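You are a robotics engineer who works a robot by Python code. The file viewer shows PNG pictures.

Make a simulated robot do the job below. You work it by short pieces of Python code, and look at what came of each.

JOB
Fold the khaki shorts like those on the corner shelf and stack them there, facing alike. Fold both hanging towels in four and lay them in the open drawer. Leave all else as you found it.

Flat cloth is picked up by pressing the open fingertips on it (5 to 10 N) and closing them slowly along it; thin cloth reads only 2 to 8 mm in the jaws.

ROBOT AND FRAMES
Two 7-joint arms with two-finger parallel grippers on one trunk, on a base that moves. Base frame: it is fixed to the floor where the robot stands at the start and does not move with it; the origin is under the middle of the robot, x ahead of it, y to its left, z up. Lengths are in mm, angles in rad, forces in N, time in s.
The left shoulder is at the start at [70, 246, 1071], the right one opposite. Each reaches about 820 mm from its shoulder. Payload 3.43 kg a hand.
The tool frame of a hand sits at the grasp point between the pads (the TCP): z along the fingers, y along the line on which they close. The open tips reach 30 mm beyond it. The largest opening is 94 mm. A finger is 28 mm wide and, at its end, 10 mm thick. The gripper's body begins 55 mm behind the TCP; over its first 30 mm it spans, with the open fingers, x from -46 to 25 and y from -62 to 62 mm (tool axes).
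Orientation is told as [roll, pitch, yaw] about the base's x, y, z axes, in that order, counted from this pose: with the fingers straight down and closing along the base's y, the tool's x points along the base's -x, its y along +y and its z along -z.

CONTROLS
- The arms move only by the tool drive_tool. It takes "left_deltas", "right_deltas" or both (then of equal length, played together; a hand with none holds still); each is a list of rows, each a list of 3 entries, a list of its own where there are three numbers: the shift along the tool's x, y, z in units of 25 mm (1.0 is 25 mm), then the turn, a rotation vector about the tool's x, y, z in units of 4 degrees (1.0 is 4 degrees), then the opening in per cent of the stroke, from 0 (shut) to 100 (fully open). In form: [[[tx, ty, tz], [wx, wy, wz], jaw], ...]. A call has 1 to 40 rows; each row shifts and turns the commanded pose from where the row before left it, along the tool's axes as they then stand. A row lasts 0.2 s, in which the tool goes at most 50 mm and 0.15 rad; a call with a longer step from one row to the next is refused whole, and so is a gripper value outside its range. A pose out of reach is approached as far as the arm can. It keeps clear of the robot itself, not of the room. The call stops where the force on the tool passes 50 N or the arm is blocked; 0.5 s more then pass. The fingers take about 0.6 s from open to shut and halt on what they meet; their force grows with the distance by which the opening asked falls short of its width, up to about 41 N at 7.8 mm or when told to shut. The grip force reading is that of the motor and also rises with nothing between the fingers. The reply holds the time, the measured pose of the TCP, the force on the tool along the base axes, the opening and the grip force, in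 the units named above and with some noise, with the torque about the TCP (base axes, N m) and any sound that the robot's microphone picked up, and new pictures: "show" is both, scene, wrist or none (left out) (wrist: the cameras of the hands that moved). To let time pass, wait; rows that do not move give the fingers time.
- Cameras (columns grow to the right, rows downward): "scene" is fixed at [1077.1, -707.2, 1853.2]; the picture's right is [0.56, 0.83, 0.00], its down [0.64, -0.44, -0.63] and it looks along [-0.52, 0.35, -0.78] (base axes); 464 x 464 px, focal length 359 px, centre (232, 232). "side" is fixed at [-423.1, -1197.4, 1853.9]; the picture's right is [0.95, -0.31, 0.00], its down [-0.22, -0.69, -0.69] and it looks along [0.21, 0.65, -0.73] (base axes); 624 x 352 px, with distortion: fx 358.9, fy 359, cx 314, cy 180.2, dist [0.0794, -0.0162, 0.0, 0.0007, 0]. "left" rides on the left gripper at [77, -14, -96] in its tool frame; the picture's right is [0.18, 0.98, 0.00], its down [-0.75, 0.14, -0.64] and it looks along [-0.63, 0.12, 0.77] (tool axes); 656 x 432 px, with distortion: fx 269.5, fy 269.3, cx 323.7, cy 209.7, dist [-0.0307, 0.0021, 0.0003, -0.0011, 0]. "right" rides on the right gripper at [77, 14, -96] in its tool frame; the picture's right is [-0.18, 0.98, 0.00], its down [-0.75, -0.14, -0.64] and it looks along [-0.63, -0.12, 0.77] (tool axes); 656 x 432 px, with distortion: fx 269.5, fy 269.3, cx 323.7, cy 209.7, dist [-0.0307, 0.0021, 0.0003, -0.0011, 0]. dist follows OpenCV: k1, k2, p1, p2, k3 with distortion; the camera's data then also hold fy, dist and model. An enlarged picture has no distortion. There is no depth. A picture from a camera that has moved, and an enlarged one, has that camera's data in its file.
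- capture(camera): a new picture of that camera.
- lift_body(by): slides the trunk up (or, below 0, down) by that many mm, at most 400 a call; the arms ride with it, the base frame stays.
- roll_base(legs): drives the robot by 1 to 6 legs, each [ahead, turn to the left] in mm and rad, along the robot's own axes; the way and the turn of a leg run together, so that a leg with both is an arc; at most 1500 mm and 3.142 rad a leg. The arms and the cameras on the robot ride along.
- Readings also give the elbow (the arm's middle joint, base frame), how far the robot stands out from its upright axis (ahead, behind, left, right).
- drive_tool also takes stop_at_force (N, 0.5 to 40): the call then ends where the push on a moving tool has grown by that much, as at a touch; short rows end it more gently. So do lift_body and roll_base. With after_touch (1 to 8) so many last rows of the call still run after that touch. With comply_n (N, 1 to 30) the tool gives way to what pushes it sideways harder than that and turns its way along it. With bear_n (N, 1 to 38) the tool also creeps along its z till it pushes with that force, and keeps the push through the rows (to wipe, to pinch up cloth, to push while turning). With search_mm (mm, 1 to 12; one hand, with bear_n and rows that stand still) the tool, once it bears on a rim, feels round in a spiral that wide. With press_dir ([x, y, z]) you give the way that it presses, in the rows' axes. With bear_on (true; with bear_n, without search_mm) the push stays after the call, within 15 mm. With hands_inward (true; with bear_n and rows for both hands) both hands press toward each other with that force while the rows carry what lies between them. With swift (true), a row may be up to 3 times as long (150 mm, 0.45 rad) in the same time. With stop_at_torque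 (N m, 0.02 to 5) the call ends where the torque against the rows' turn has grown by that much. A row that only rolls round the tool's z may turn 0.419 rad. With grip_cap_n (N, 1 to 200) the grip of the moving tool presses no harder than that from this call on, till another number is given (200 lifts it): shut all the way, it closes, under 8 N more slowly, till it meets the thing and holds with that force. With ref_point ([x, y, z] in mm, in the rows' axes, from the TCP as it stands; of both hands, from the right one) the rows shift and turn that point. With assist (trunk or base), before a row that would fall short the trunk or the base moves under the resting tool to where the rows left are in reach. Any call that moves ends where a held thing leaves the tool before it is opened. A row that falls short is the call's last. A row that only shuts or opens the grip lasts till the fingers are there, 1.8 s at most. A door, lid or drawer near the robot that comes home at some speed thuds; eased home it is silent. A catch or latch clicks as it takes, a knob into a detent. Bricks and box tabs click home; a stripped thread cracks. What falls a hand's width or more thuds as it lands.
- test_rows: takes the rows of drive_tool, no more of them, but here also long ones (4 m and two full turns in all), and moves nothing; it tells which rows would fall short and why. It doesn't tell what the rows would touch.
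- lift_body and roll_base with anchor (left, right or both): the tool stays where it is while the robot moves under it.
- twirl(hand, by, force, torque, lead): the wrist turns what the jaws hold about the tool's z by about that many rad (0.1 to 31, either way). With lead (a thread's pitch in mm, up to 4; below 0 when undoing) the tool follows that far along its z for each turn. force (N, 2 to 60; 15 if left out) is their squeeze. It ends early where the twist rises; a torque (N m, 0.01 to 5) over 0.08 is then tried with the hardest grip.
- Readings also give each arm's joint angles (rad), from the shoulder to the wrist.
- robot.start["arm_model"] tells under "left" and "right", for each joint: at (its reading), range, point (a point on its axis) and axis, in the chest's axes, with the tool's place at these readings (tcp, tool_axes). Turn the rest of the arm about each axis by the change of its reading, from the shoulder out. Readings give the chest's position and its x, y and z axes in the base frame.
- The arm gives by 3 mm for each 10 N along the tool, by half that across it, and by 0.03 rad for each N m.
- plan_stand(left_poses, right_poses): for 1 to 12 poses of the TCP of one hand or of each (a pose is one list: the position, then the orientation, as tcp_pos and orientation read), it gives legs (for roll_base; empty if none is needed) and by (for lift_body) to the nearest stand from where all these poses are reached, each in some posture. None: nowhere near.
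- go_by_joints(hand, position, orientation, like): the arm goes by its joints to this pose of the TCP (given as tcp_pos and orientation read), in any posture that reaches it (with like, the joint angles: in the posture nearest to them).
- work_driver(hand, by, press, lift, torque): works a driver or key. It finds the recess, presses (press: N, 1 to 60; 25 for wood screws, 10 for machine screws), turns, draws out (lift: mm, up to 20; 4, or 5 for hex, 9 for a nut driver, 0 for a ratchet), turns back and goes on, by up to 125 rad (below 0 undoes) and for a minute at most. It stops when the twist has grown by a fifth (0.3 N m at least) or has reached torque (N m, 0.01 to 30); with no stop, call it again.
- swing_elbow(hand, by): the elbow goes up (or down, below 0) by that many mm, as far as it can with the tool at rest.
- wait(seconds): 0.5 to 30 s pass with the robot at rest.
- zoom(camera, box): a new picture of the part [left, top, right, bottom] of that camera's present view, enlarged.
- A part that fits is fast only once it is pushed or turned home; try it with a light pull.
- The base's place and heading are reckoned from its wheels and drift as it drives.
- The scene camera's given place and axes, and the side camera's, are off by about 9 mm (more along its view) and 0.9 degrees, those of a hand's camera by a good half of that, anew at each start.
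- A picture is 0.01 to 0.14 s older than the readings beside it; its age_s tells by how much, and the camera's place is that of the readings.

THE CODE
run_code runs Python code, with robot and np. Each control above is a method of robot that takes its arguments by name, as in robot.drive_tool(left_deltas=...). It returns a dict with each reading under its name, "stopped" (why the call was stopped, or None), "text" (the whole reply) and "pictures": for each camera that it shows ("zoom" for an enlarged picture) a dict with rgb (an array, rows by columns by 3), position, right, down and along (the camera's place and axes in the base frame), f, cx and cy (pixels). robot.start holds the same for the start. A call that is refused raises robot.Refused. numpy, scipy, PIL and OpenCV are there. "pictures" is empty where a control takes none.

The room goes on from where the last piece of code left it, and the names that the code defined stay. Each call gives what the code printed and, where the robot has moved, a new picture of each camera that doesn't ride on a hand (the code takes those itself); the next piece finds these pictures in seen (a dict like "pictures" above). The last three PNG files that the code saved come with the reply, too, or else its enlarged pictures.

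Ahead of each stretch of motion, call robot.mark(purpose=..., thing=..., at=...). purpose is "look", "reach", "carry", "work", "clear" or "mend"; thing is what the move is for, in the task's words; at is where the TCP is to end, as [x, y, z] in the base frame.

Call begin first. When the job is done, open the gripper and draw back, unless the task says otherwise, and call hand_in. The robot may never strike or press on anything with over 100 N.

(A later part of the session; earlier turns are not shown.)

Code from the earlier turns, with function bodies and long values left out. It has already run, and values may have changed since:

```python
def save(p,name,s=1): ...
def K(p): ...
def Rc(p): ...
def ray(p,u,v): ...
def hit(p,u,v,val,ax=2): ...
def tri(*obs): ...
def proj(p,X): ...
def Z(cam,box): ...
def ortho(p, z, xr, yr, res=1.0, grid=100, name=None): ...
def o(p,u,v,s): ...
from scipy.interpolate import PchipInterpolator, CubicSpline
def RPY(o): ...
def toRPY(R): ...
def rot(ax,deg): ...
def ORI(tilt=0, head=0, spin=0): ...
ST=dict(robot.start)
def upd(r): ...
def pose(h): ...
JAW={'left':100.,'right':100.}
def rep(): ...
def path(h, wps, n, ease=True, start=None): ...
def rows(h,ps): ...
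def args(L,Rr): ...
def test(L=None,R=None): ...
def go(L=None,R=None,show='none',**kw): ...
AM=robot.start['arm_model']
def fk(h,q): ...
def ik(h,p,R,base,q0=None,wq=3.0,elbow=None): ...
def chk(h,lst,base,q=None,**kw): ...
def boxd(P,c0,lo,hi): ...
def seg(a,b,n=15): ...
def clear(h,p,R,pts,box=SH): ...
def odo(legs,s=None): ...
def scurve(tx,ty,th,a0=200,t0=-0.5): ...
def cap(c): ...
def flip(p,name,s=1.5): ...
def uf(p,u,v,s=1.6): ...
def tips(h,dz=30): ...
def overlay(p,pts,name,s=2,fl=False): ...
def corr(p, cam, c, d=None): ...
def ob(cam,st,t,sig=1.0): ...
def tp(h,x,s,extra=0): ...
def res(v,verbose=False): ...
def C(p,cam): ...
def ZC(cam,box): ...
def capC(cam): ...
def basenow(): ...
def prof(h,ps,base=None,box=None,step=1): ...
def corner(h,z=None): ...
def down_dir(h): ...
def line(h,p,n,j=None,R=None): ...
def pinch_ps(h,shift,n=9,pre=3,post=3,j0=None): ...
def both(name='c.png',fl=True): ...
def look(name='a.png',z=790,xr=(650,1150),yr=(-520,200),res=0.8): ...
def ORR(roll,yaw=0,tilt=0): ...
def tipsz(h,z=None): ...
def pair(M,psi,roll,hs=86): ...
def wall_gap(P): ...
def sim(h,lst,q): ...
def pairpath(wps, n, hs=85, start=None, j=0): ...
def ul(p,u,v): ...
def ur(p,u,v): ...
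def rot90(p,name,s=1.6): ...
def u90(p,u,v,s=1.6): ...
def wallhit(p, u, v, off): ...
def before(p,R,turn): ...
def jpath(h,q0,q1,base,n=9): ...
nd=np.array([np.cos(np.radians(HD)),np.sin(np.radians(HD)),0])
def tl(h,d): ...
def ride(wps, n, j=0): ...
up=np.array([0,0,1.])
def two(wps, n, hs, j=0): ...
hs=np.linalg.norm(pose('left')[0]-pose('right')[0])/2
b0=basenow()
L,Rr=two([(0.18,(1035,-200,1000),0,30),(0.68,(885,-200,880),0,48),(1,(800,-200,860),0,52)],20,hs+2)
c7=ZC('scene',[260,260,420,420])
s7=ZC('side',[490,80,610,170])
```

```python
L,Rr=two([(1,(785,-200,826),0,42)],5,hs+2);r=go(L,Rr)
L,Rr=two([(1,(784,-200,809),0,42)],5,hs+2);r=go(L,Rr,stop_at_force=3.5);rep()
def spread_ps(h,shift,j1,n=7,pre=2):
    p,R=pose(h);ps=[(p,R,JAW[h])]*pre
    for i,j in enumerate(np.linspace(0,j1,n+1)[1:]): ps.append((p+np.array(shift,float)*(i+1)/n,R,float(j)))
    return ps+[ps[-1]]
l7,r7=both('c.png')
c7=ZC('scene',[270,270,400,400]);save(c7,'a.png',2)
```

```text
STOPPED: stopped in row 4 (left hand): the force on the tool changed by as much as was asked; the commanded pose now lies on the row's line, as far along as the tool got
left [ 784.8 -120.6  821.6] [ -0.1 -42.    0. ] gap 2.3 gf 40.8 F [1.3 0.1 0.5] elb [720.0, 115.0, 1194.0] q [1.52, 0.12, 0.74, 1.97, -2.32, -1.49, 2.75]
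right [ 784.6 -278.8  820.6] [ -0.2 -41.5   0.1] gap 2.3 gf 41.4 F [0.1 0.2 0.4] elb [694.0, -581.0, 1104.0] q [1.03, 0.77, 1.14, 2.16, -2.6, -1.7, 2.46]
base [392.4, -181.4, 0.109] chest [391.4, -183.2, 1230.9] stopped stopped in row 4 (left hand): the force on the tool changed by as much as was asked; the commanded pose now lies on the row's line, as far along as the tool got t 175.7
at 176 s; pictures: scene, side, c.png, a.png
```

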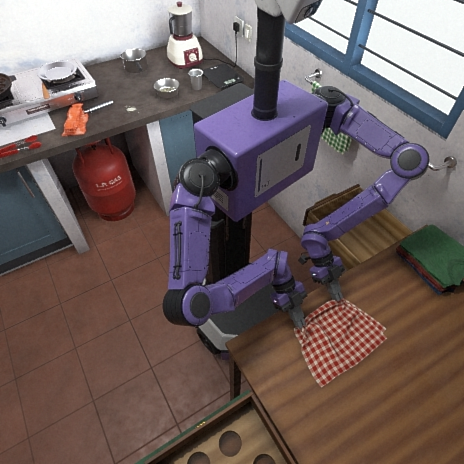

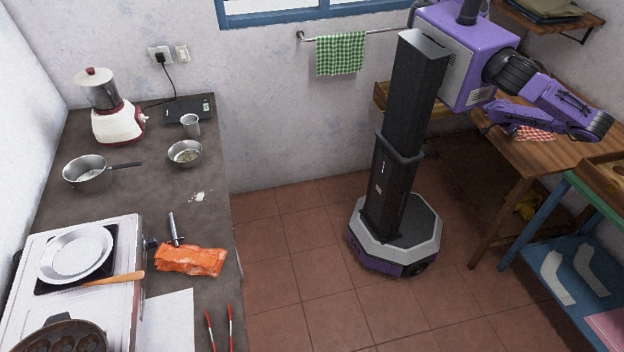

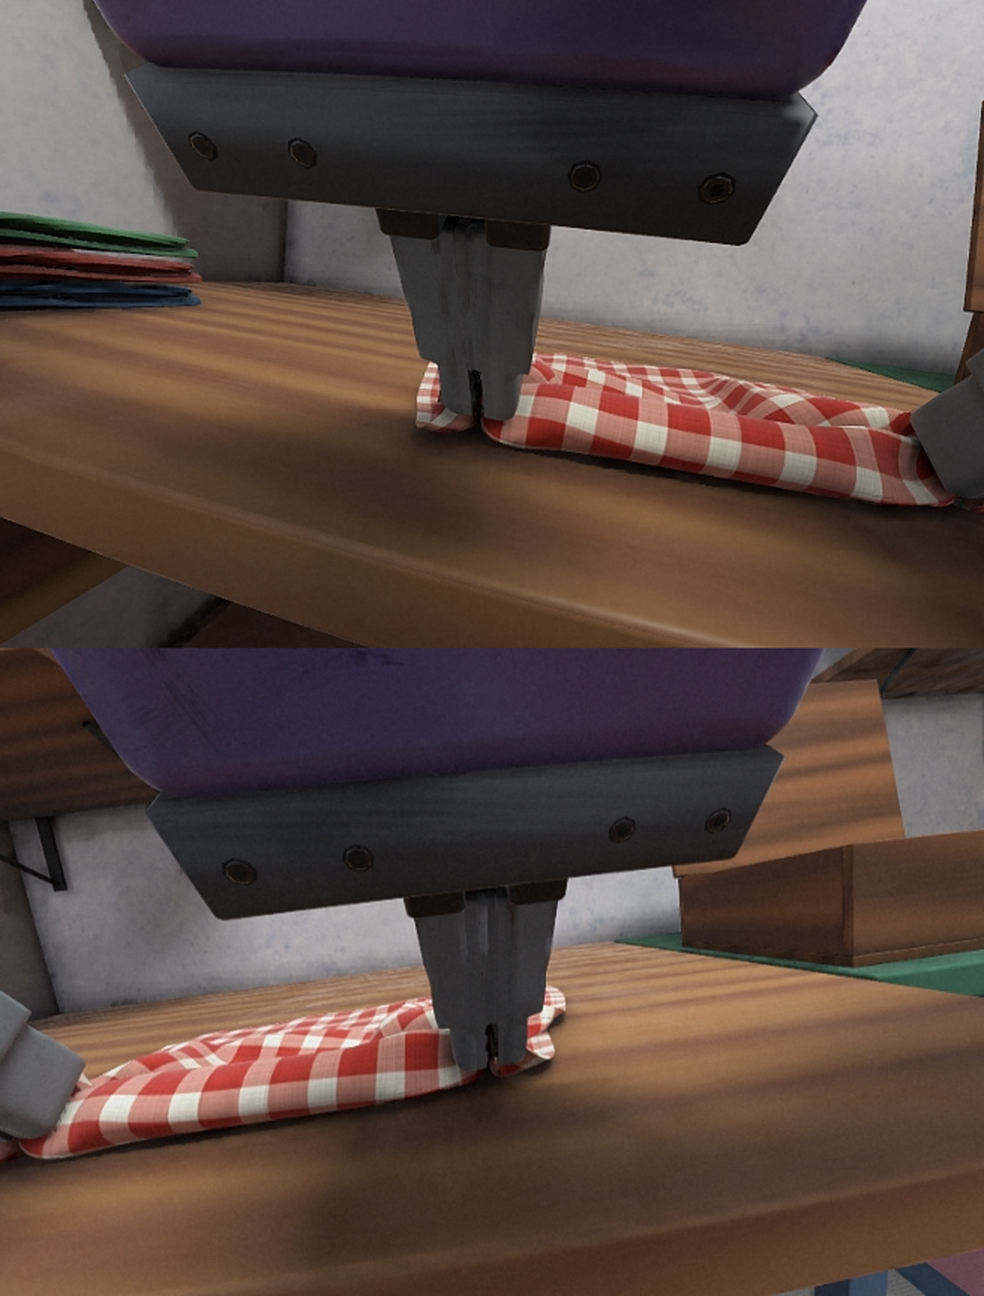

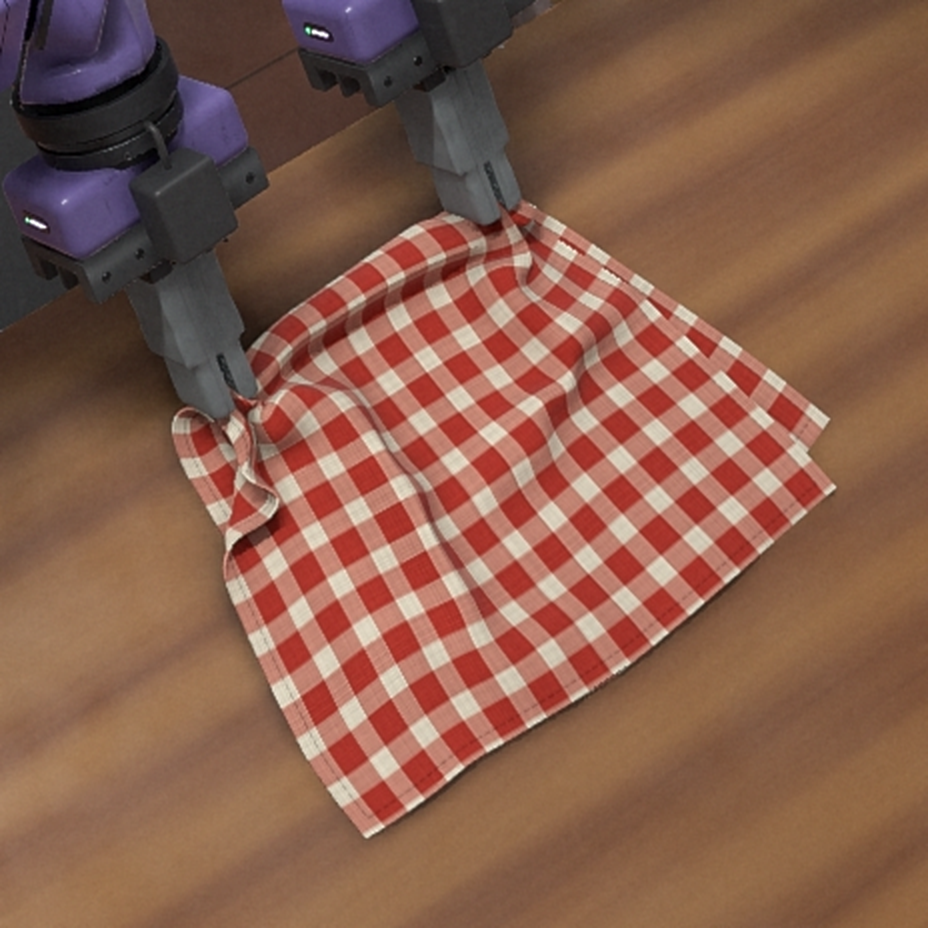

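```python
robot.mark(purpose='work',thing='red towel, spread the gathers',at=[785,-300,815])
r=go(spread_ps('left',(0,21,0),47,pre=4),spread_ps('right',(0,-21,0),47,pre=4),bear_n=4,press_dir=down_dir('right'));rep()
l7,r7=both('c.png')
c7=ZC('scene',[270,270,400,400]);save(c7,'a.png',2)
```

```text
left [784.5 -99.7 814.7] [  0.  -42.2  -0.1] gap 44.6 gf 0.0 F [ 0.8 -0.8 -0.6] elb [718.0, 128.0, 1195.0] q [1.52, 0.16, 0.7, 1.99, -2.38, -1.46, 2.76]
right [ 784.4 -300.6  816.3] [  0.  -41.6   0. ] gap 43.9 gf 0.1 F [0.5 0.3 1.2] elb [686.0, -597.0, 1113.0] q [1.05, 0.83, 1.1, 2.18, -2.66, -1.64, 2.45]
base [392.4, -181.4, 0.109] chest [391.4, -183.3, 1231.0] stopped None t 178.6
at 179 s; pictures: scene, side, c.png, a.png
```

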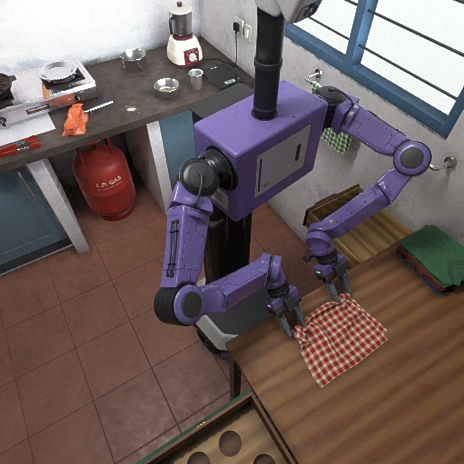

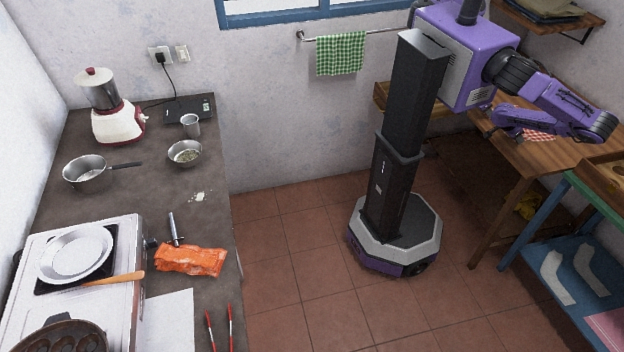

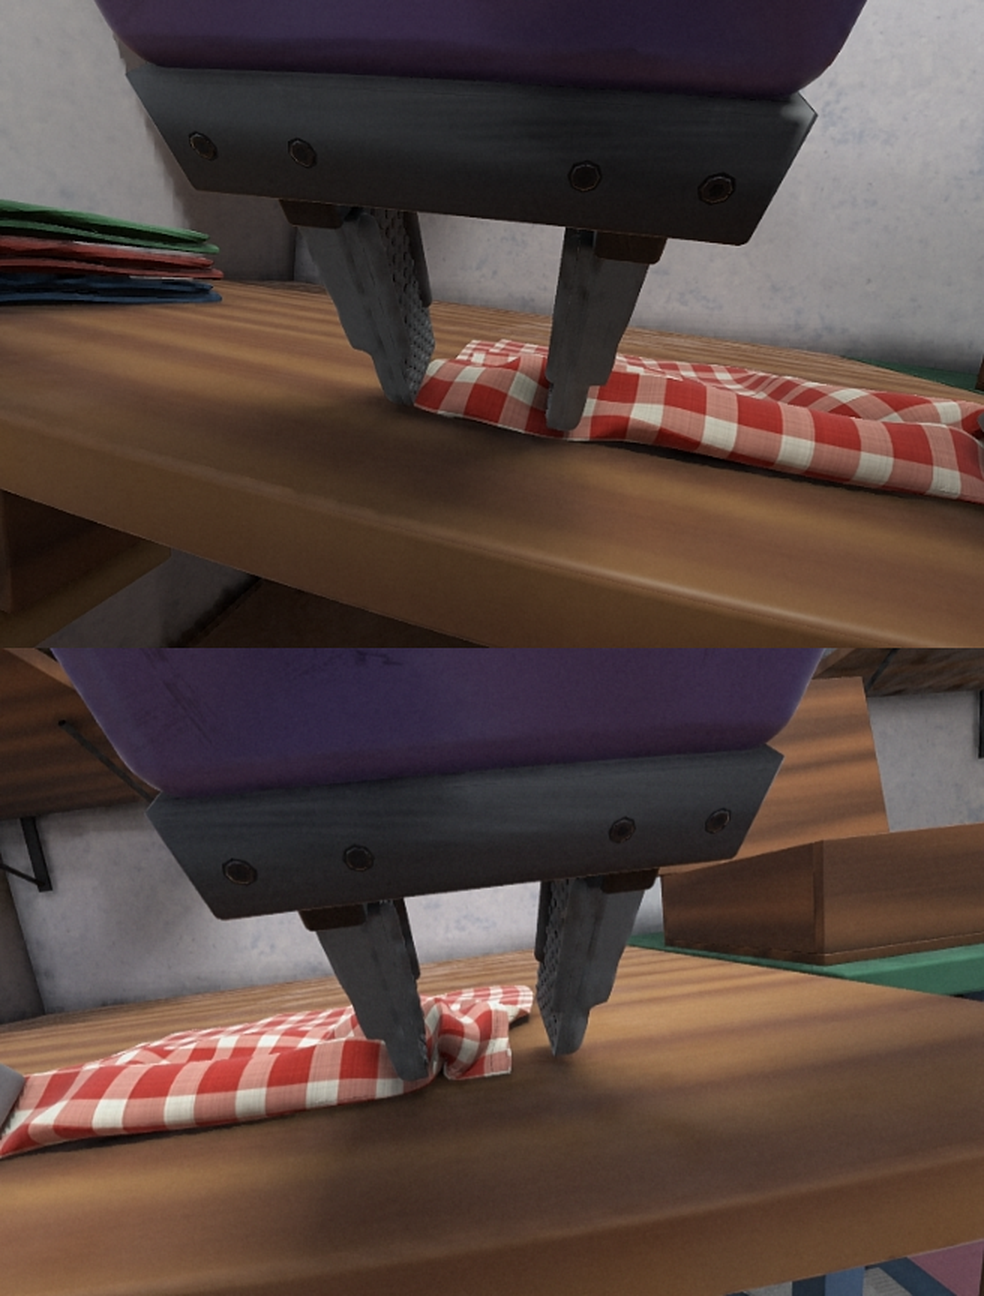

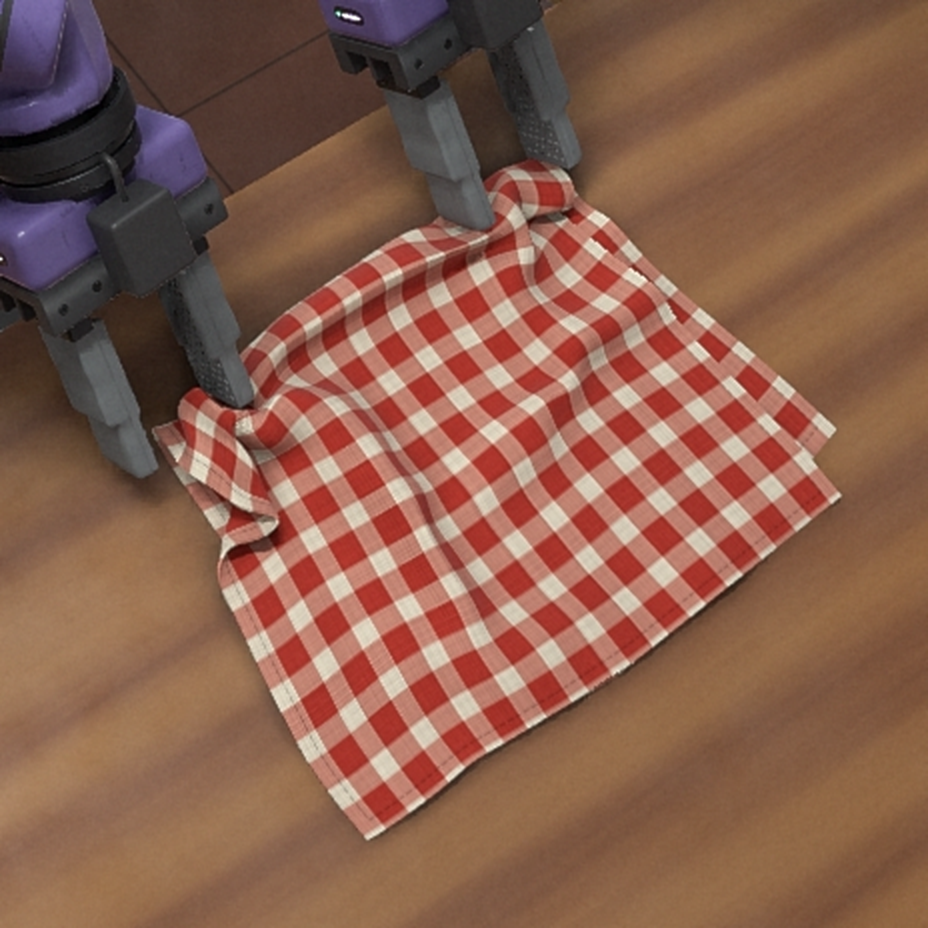

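```python
print('flap',hit(*ur(r7,510,1074),785),hit(*ur(r7,445,1078),785),hit(*o(c7,155,430,2),786),hit(*o(c7,220,560,2),786))
robot.mark(purpose='work',thing='red towel, smooth the corner',at=[797,-296,814])
Rr=path('right',[(0.35,(786,-296,842),None,47),(0.7,(796,-277,840),None,47),(1,(797,-275,820),None,47)],7)
r=go(None,Rr)
p,R=pose('right');ps=[(p,R,47)]*4+[(p+np.array([-2,-13,0])*k/5,R,47+28*k/5) for k in range(1,6)];ps+=ps[-1:]
r=go(None,ps,bear_n=4,press_dir=down_dir('right'));rep()
c7=ZC('scene',[270,270,400,400]);save(c7,'a.png',2)
r7=capC('right');flip(r7,'b.png',1.5)
```

```text
flap [ 786.7 -305.7  785. ] [ 792.9 -284.1  785. ] [ 794.7 -305.4  786. ] [ 853.6 -321.   786. ]
left [784.4 -99.7 814.9] [  0.  -42.2  -0.1] gap 44.6 gf 0.0 F [ 0.4 -0.9 -0.5] elb [718.0, 128.0, 1195.0] q [1.52, 0.16, 0.7, 1.99, -2.38, -1.46, 2.76]
right [ 795.1 -287.1  815.1] [ -0.1 -41.7   0.1] gap 70.6 gf 0.1 F [0.1 0.7 3.7] elb [696.0, -584.0, 1111.0] q [1.06, 0.78, 1.11, 2.13, -2.62, -1.64, 2.45]
base [392.4, -181.4, 0.109] chest [391.1, -183.1, 1231.0] stopped None t 182.8
at 183 s; pictures: scene, side, a.png, b.png
```

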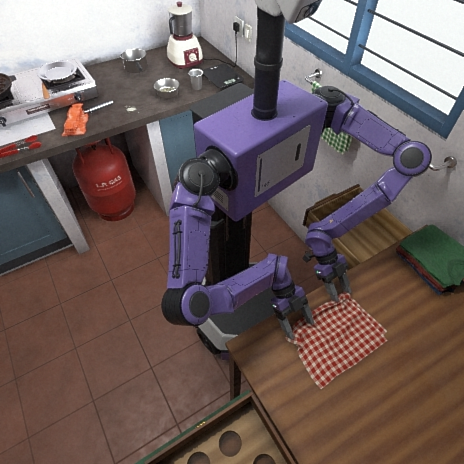

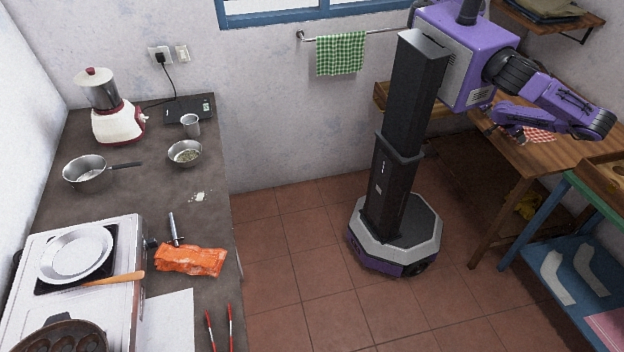

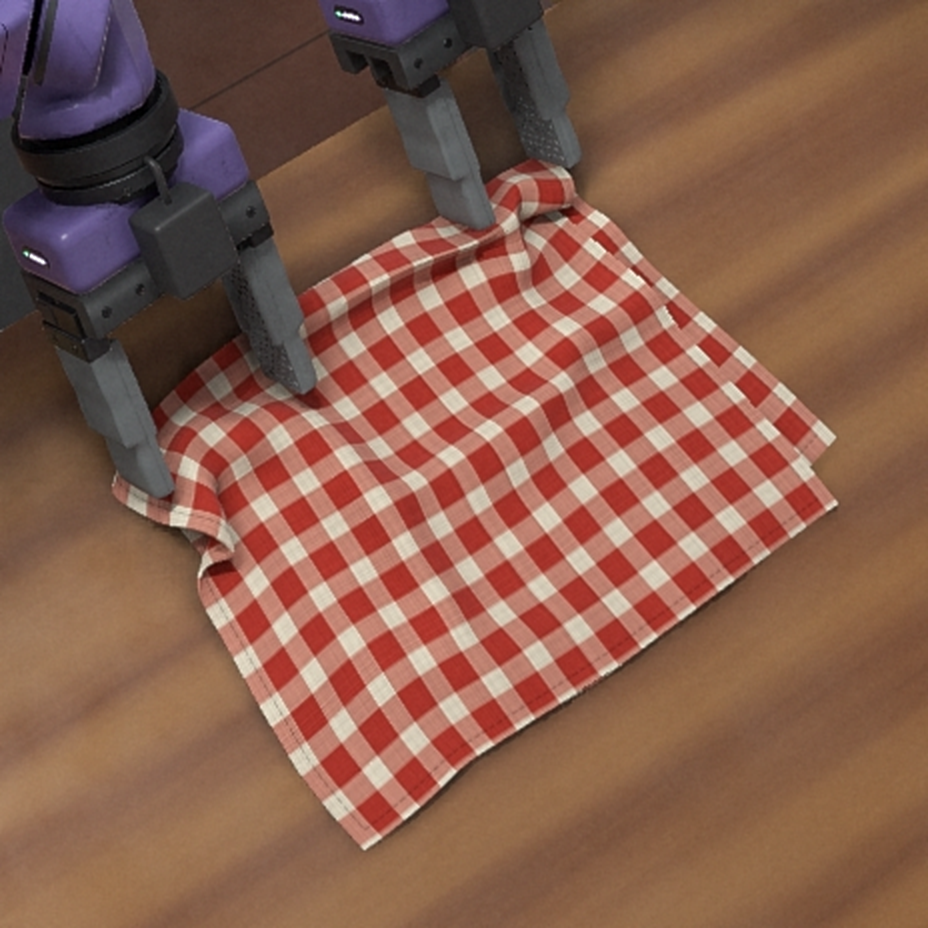

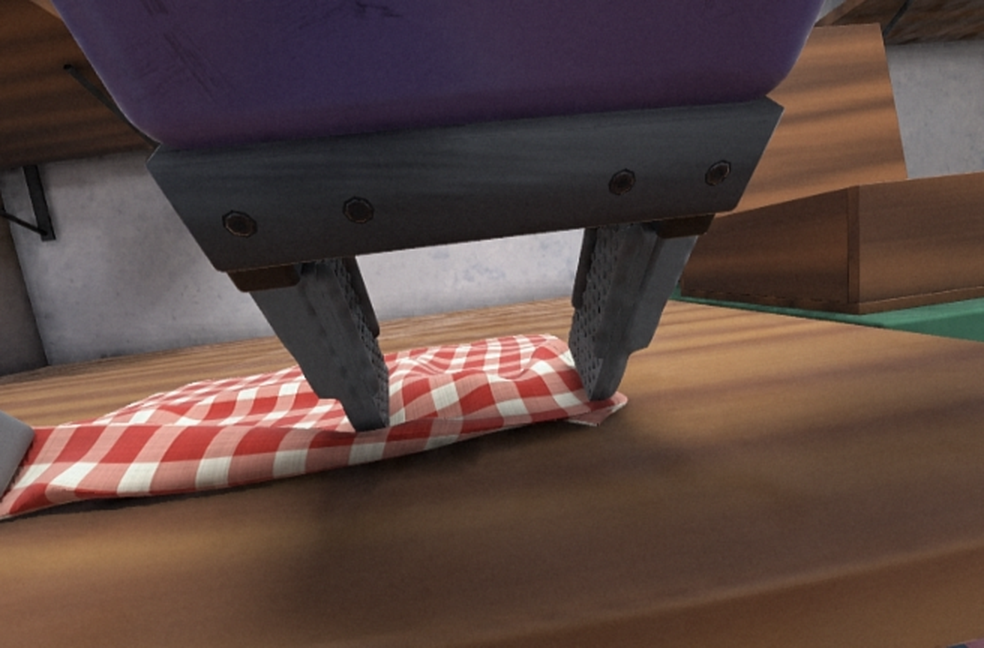

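```python
import inspect
rep()
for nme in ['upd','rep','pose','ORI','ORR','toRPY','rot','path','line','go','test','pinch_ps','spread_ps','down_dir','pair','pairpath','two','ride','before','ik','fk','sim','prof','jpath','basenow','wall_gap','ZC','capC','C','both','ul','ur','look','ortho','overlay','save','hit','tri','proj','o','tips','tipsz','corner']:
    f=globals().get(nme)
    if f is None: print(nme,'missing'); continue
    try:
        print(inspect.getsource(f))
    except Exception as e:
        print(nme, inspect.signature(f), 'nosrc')
```

```text
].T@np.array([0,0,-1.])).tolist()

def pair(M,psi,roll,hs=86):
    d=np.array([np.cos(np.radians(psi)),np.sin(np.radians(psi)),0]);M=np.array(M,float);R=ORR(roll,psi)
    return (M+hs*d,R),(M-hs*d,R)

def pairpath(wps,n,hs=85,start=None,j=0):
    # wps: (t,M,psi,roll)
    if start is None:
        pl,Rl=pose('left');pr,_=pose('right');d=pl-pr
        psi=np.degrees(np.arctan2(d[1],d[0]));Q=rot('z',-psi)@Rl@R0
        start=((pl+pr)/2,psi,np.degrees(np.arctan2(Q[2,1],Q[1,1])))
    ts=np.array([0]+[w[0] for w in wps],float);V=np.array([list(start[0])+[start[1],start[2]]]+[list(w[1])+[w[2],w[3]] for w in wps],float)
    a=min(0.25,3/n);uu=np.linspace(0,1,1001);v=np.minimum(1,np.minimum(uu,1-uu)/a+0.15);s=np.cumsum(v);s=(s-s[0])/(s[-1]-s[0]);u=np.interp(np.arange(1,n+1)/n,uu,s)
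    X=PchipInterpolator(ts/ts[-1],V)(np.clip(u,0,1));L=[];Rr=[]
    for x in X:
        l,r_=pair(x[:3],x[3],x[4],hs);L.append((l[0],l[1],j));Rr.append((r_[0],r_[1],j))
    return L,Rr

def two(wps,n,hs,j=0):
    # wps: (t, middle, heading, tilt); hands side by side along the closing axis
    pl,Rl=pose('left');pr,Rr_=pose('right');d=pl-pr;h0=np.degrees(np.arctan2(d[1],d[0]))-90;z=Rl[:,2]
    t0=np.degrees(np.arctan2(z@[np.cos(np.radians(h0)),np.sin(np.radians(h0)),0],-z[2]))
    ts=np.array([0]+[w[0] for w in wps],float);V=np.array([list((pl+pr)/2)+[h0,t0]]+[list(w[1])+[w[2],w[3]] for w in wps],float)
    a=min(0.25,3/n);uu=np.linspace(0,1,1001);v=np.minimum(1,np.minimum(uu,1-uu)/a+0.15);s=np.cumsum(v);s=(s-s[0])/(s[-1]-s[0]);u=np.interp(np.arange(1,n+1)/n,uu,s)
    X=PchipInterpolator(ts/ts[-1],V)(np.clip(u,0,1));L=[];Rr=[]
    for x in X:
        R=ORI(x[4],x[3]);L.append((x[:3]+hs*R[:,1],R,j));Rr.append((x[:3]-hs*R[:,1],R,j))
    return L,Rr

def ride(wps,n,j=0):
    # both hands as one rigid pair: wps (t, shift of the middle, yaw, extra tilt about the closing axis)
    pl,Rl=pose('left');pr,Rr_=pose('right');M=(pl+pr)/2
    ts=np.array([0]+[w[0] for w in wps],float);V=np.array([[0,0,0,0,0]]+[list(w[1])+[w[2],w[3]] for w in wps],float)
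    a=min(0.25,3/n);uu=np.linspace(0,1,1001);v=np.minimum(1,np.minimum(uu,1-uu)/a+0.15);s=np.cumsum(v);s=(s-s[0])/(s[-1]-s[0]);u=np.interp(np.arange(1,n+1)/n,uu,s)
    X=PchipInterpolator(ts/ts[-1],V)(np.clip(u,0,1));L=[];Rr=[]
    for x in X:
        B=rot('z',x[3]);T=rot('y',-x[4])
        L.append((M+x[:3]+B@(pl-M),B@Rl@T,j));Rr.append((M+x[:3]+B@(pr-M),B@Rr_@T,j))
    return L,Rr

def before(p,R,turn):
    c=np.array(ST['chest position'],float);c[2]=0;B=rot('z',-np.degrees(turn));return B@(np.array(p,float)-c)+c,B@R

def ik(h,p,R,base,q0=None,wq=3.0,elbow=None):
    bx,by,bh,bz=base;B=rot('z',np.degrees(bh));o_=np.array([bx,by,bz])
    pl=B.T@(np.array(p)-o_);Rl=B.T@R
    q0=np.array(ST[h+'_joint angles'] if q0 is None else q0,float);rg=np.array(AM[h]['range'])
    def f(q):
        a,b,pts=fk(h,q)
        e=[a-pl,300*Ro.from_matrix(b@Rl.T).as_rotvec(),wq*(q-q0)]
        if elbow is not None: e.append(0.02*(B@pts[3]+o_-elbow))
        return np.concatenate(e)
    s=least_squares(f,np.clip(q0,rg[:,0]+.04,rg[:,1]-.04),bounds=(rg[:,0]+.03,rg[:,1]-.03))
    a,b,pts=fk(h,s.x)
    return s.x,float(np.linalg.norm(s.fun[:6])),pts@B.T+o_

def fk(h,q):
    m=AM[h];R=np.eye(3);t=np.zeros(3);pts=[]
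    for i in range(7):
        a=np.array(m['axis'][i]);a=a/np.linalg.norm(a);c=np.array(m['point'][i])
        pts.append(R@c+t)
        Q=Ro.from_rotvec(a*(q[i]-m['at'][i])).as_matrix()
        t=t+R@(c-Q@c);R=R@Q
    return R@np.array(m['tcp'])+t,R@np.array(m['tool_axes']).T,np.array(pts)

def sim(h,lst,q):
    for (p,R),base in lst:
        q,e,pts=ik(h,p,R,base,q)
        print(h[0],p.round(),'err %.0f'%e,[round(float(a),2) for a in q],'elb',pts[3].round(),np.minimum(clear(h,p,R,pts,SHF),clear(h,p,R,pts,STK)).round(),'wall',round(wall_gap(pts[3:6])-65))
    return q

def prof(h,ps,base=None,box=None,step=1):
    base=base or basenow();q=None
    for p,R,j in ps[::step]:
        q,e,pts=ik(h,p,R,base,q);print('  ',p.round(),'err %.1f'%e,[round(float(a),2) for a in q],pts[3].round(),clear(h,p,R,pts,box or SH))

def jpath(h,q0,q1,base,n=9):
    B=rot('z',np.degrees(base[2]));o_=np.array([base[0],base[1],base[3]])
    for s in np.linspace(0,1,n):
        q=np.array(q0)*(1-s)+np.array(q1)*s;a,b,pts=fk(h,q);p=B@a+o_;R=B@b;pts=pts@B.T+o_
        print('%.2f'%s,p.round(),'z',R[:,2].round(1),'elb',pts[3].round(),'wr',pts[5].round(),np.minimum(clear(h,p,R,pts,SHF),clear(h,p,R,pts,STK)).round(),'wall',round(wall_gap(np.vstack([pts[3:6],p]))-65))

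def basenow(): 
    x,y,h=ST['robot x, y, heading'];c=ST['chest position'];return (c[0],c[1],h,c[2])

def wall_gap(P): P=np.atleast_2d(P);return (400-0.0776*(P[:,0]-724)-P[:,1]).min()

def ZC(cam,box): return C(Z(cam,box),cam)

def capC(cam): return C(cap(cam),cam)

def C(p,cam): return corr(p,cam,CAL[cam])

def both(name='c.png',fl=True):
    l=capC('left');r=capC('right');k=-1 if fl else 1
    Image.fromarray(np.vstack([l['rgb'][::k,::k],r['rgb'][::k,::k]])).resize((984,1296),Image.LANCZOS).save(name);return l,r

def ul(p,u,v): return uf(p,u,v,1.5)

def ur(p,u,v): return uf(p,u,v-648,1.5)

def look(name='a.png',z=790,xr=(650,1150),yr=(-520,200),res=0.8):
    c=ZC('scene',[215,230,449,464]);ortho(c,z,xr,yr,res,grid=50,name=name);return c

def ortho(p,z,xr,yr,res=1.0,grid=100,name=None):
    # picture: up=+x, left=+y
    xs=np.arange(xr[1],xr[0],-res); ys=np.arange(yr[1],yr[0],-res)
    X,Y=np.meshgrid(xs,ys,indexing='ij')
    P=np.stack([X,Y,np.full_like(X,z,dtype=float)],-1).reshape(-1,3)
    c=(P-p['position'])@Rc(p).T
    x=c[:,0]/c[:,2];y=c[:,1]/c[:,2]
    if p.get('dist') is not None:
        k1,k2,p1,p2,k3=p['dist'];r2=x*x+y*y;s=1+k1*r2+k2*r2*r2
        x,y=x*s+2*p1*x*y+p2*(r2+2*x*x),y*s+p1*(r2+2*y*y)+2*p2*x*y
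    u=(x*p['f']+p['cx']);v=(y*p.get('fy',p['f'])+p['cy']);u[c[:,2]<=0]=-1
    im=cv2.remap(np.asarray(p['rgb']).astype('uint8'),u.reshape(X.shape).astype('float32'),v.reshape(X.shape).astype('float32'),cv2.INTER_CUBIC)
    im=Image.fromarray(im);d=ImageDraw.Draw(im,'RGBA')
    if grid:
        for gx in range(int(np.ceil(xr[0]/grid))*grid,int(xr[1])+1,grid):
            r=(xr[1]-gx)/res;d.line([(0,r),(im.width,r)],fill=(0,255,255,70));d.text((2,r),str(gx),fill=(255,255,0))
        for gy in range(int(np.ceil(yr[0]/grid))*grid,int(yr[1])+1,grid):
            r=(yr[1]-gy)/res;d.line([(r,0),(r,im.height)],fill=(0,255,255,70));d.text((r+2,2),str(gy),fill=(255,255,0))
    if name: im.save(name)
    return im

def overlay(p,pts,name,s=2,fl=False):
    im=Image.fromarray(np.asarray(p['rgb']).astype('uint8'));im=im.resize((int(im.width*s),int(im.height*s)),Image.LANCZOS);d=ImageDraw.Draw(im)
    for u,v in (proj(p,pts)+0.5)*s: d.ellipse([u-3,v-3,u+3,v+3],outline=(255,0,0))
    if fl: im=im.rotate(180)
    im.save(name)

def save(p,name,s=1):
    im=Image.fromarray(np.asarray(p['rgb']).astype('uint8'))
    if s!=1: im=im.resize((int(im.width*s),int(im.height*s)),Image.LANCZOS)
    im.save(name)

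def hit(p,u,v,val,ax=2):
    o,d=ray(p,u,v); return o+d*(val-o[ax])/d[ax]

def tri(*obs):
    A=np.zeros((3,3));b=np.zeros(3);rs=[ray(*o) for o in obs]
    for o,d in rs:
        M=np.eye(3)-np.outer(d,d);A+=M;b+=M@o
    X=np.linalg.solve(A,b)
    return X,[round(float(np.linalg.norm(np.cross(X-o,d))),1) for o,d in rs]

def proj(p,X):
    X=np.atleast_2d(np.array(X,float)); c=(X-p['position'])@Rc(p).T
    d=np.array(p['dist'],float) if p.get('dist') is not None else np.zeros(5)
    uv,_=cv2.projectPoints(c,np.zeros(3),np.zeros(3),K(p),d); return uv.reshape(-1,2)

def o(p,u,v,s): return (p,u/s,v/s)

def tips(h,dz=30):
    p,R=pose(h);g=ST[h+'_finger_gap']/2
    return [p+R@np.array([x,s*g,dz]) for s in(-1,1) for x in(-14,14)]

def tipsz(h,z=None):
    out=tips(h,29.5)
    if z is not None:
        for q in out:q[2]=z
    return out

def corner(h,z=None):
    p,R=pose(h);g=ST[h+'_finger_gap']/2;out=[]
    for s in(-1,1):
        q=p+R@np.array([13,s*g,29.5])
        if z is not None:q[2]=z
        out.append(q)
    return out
at 183 s; pictures: none, as the robot has not moved
```

```python
rep()
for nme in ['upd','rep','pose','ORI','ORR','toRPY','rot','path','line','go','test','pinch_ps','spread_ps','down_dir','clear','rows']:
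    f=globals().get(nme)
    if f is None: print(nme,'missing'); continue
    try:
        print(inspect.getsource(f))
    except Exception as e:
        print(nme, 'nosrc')
c=look('a.png',z=790,xr=(650,1100),yr=(-450,50),res=0.5)
s=capC('scene');save(s,'b.png',2)
s2=capC('side');save(s2,'c.png',2)
```

```text
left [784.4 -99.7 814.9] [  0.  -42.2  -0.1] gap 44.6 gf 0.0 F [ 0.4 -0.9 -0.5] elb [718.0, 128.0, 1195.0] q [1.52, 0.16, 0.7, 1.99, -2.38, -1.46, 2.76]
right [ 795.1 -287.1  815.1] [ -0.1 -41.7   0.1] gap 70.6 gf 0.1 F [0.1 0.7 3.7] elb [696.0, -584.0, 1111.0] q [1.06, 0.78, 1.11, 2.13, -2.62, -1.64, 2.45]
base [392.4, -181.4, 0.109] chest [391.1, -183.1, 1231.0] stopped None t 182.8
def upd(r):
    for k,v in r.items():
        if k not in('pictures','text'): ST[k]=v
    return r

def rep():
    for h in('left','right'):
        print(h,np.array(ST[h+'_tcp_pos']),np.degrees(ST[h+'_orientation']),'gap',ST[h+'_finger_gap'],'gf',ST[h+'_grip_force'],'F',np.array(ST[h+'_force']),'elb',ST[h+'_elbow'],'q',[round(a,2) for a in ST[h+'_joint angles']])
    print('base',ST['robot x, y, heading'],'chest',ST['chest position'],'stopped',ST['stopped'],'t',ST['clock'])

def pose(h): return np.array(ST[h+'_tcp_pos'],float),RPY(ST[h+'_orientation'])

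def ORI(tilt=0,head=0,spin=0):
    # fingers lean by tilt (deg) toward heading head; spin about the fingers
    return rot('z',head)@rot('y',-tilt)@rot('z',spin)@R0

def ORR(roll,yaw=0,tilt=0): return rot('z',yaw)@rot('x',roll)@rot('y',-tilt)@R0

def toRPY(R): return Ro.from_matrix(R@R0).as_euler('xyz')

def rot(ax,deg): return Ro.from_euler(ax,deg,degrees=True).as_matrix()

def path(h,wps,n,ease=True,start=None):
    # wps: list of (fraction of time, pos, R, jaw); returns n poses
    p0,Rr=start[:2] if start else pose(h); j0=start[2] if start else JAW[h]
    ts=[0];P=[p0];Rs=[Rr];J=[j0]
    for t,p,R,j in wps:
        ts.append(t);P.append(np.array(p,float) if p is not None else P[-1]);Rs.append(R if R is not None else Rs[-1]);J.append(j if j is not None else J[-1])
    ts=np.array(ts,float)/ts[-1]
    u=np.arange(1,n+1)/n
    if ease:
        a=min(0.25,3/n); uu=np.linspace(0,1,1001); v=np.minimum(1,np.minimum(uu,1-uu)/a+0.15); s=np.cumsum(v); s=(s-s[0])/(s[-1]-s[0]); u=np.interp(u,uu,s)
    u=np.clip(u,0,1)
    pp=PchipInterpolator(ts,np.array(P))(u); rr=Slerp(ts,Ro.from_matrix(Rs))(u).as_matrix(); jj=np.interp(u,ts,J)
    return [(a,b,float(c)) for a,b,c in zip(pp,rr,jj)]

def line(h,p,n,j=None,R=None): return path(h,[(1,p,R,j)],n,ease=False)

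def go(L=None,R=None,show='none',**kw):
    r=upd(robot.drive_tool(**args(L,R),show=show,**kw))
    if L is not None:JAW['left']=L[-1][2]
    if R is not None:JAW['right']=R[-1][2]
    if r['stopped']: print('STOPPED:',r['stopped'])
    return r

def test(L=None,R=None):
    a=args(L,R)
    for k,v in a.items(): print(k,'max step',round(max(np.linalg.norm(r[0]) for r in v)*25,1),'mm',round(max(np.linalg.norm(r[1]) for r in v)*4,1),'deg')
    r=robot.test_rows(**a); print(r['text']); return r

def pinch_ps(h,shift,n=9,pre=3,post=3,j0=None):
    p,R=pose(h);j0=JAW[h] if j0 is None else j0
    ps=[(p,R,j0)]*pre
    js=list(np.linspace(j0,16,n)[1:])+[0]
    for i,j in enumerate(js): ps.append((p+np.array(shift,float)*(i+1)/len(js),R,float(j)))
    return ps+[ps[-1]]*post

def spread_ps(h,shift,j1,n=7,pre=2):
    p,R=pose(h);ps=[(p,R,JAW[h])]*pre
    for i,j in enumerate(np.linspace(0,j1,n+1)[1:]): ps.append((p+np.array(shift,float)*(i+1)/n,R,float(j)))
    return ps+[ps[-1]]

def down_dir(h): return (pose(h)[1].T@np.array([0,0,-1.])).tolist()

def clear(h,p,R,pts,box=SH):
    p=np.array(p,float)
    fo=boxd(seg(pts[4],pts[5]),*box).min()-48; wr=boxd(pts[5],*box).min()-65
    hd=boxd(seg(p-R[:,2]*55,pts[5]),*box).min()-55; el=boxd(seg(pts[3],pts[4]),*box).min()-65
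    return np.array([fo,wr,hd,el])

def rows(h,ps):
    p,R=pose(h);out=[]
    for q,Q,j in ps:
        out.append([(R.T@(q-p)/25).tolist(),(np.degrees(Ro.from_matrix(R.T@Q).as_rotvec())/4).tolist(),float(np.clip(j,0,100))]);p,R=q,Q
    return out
at 183 s; pictures: a.png, b.png, c.png
```

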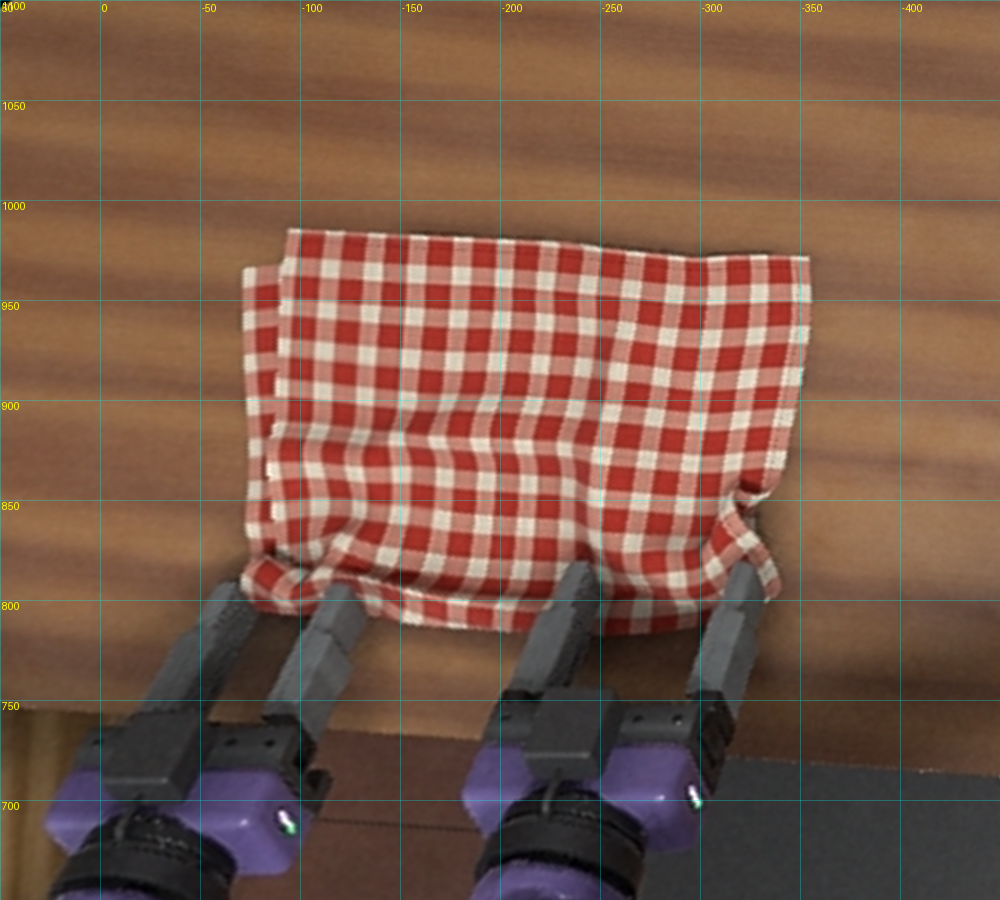

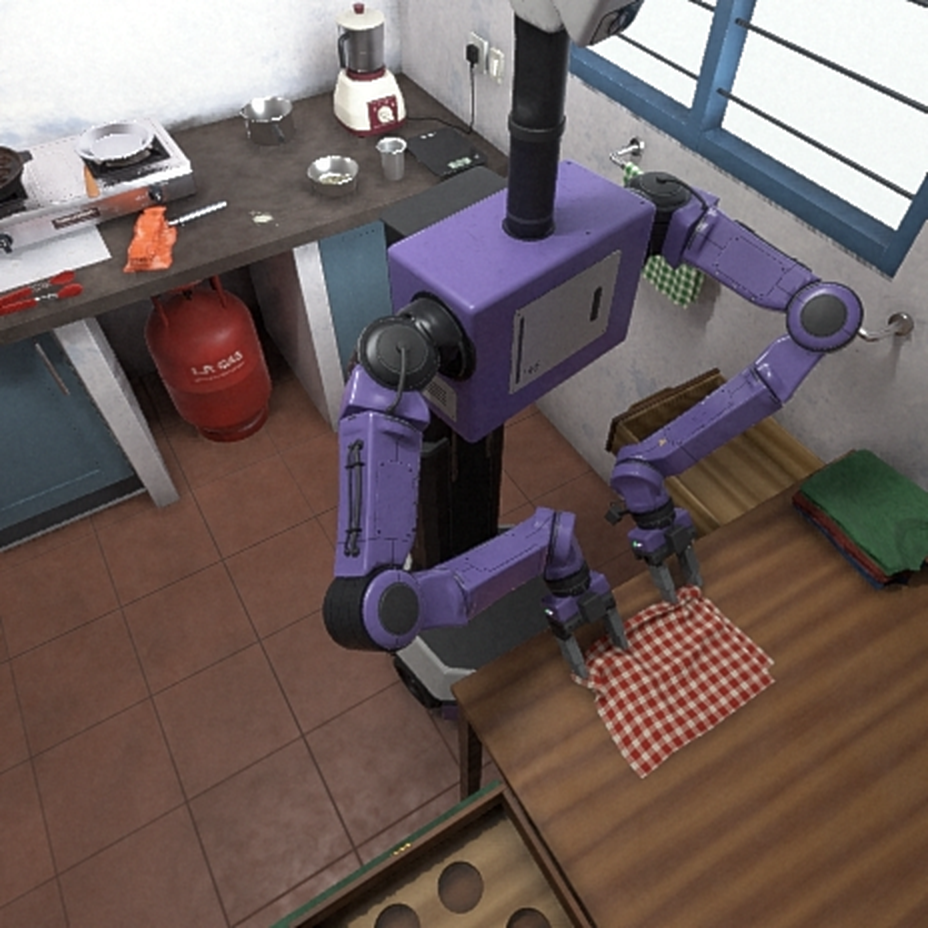

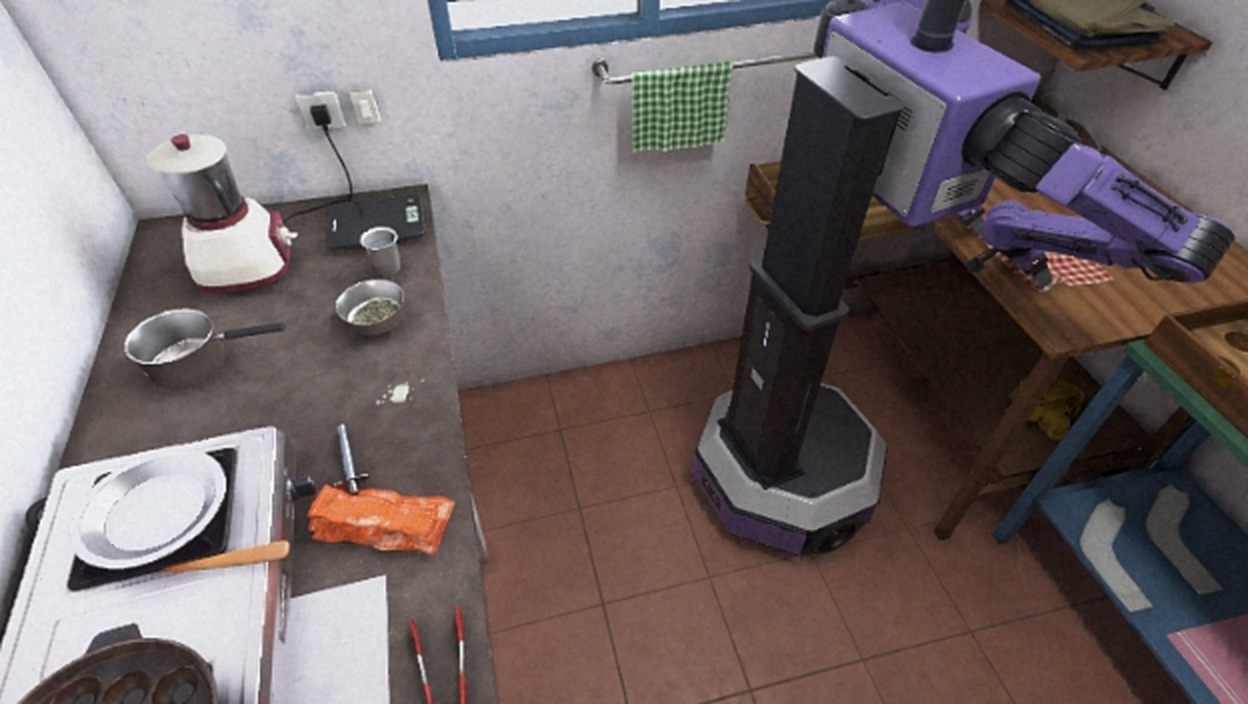

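```python
def pr2(M,psi,roll,hs=80,tl=0):
    d=np.array([np.cos(np.radians(psi)),np.sin(np.radians(psi)),0]);M=np.array(M,float)
    return (M-hs*d,ORR(roll,psi,tl)),(M+hs*d,ORR(roll,psi))
b0=basenow();print(b0)
print(ORR(20,0)[:,2])
for hd in (0.8,1.0):
  b1=(b0[0],b0[1],hd,b0[3]);dps=np.degrees(hd-b0[2])
  for i,h in enumerate(('left','right')):
    print(hd,h)
    lst=[(pr2((880,-214,860),-3,0)[i],b0),(pr2((880,-214,812),-3,0)[i],b0),(pr2((870,-214,900),-8,0)[i],b0),(pr2((850,-200,990),-25,0)[i],b0)]
    p,R=pr2((610,290,990),-4,0)[i];lst.append((before(p,R,hd-b0[2]),b0))
    lst+=[(pr2((610,310,900),-4,0)[i],b1),(pr2((610,320,800),-4,10)[i],b1),(pr2((605,260,740),-4,20)[i],b1),(pr2((602,215,703),-4,25)[i],b1)]
    sim(h,lst,ST[h+'_joint angles'])
print([AM[h]['range'] for h in ('left','right')])
```

```text
(391.1, -183.1, 0.109, 1231.0)
[ 0.   0.3 -0.9]
0.8 left
l [ 800. -210.  860.] err 0 [1.34, 0.09, 1.29, 1.52, -1.36, -1.5, 1.77] elb [ 714.   97. 1157.] [198. 234. 244. 186.] wall 239
l [ 800. -210.  812.] err 0 [1.25, 0.05, 1.25, 1.41, -1.45, -1.42, 1.71] elb [ 706.   86. 1131.] [203. 242. 252. 191.] wall 250
l [ 791. -203.  900.] err 0 [1.42, 0.14, 1.32, 1.64, -1.28, -1.56, 1.75] elb [ 717.  112. 1181.] [201. 235. 245. 191.] wall 224
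l [ 777. -166.  990.] err 0 [1.58, 0.31, 1.42, 1.87, -1.08, -1.72, 1.55] elb [ 711.  159. 1229.] [222. 233. 232. 221.] wall 177
l [803.  97. 990.] err 0 [1.51, 1.1, 1.48, 2.06, -1.12, -1.76, 0.64] elb [ 564.  329. 1219.] [181. 164. 159. 324.] wall 18
l [530. 316. 900.] err 0 [1.34, 1.05, 1.43, 1.91, -1.35, -1.54, 0.49] elb [ 209.  321. 1188.] [456. 439. 449. 659.] wall 28
l [530. 326. 800.] err 0 [1.17, 0.93, 1.35, 1.78, -1.77, -1.33, 0.56] elb [ 234.  316. 1148.] [464. 447. 457. 641.] wall 38
l [525. 266. 740.] err 0 [1.01, 0.79, 1.27, 1.8, -2.14, -1.41, 0.94] elb [ 259.  301. 1104.] [480. 463. 473. 622.] wall 70
l [522. 221. 703.] err 0 [0.9, 0.66, 1.23, 1.74, -2.29, -1.51, 1.15] elb [ 281.  280. 1070.] [494. 477. 487. 609.] wall 89
0.8 right
r [ 960. -218.  860.] err 0 [1.12, 0.38, 1.73, 1.23, -1.45, -1.7, 1.53] elb [ 748. -471. 1112.] [179. 162. 172. 377.] wall 535
r [ 960. -218.  812.] err 0 [1.05, 0.32, 1.71, 1.11, -1.53, -1.58, 1.43] elb [ 742. -456. 1094.] [189. 172. 182. 371.] wall 535
r [ 949. -225.  900.] err 0 [1.18, 0.46, 1.71, 1.37, -1.35, -1.78, 1.71] elb [ 751. -493. 1132.] [186. 169. 179. 391.] wall 543
r [ 923. -234.  990.] err 0 [1.38, 0.58, 1.67, 1.61, -1.12, -1.91, 2.19] elb [ 755. -525. 1185.] [215. 198. 196. 420.] wall 553
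r [919. -13. 990.] err 0 [1.43, -0.2, 1.62, 0.83, -1.13, -1.87, 2.49] elb [ 752. -304. 1195.] [ 75.  58.  38. 237.] wall 333
r [690. 304. 900.] err 8 [1.29, -0.37, 1.57, 0.48, -1.29, -1.64, 2.24] elb [ 695.  -34. 1159.] [257. 278. 288. 240.] wall 42
r [690. 314. 800.] err 14 [1.09, -0.37, 1.56, 0.41, -1.61, -1.22, 2.06] elb [ 681.  -47. 1111.] [264. 289. 299. 247.] wall 72
r [685. 254. 740.] err 0 [0.98, -0.06, 1.43, 0.9, -1.92, -0.97, 2.32] elb [ 749. -103. 1068.] [225. 314. 324. 206.] wall 149
r [682. 209. 703.] err 0 [0.89, 0.1, 1.39, 1.09, -2.21, -0.84, 2.48] elb [ 772. -144. 1045.] [227. 333. 343. 207.] wall 209
1.0 left
l [ 800. -210.  860.] err 0 [1.34, 0.09, 1.29, 1.52, -1.36, -1.5, 1.77] elb [ 714.   97. 1157.] [198. 234. 244. 186.] wall 239
l [ 800. -210.  812.] err 0 [1.25, 0.05, 1.25, 1.41, -1.45, -1.42, 1.71] elb [ 706.   86. 1131.] [203. 242. 252. 191.] wall 250
l [ 791. -203.  900.] err 0 [1.42, 0.14, 1.32, 1.64, -1.28, -1.56, 1.75] elb [ 717.  112. 1181.] [201. 235. 245. 191.] wall 224
l [ 777. -166.  990.] err 0 [1.58, 0.31, 1.42, 1.87, -1.08, -1.72, 1.55] elb [ 711.  159. 1229.] [222. 233. 232. 221.] wall 177
l [851.  10. 990.] err 0 [1.47, 0.76, 1.54, 1.85, -1.1, -1.81, 0.59] elb [ 642.  271. 1208.] [131. 114. 105. 250.] wall 70
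l [530. 316. 900.] err 0 [1.31, 0.72, 1.5, 1.7, -1.32, -1.62, 0.43] elb [ 204.  292. 1167.] [456. 439. 449. 662.] wall 34
l [530. 326. 800.] err 0 [1.15, 0.63, 1.41, 1.57, -1.73, -1.4, 0.45] elb [ 222.  280. 1125.] [464. 447. 457. 649.] wall 58
l [525. 266. 740.] err 0 [1.01, 0.54, 1.31, 1.63, -2.1, -1.42, 0.78] elb [ 236.  261. 1086.] [480. 463. 473. 639.] wall 107
l [522. 221. 703.] err 0 [0.91, 0.45, 1.25, 1.59, -2.27, -1.49, 0.97] elb [ 252.  239. 1056.] [494. 477. 487. 630.] wall 132
1.0 right
r [ 960. -218.  860.] err 0 [1.12, 0.38, 1.73, 1.23, -1.45, -1.7, 1.53] elb [ 748. -471. 1112.] [179. 162. 172. 377.] wall 535
r [ 960. -218.  812.] err 0 [1.05, 0.32, 1.71, 1.11, -1.53, -1.58, 1.43] elb [ 742. -456. 1094.] [189. 172. 182. 371.] wall 535
r [ 949. -225.  900.] err 0 [1.18, 0.46, 1.71, 1.37, -1.35, -1.78, 1.71] elb [ 751. -493. 1132.] [186. 169. 179. 391.] wall 543
r [ 923. -234.  990.] err 0 [1.38, 0.58, 1.67, 1.61, -1.12, -1.91, 2.19] elb [ 755. -525. 1185.] [215. 198. 196. 420.] wall 553
r [ 942. -122.  990.] err 0 [1.45, 0.18, 1.6, 1.22, -1.1, -1.86, 2.69] elb [ 776. -413. 1196.] [114.  97.  85. 313.] wall 440
r [690. 304. 900.] err 0 [1.31, 0.05, 1.55, 0.96, -1.26, -1.67, 2.5] elb [ 776.  -14. 1155.] [204. 279. 289. 177.] wall 33
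r [690. 314. 800.] err 0 [1.15, 0.02, 1.46, 0.85, -1.56, -1.24, 2.34] elb [ 759.  -23. 1111.] [213. 290. 300. 188.] wall 56
r [685. 254. 740.] err 0 [1.03, 0.26, 1.39, 1.21, -2.0, -0.98, 2.58] elb [ 806.  -78. 1078.] [187. 314. 324. 153.] wall 149
r [682. 209. 703.] err 0 [0.91, 0.37, 1.37, 1.34, -2.32, -0.87, 2.74] elb [ 819. -115. 1055.] [192. 333. 343. 159.] wall 209
[[[-1.15192, 2.96706], [-0.40143, 2.56563], [-2.56563, 2.56563], [0.03491, 2.51327], [-2.86234, 2.86234], [-2.86234, 2.86234], [-3.00197, 3.00197]], [[-1.15192, 2.96706], [-0.40143, 2.56563], [-2.56563, 2.56563], [0.03491, 2.51327], [-2.86234, 2.86234], [-2.86234, 2.86234], [-3.00197, 3.00197]]]
at 183 s; pictures: none, as the robot has not moved
```

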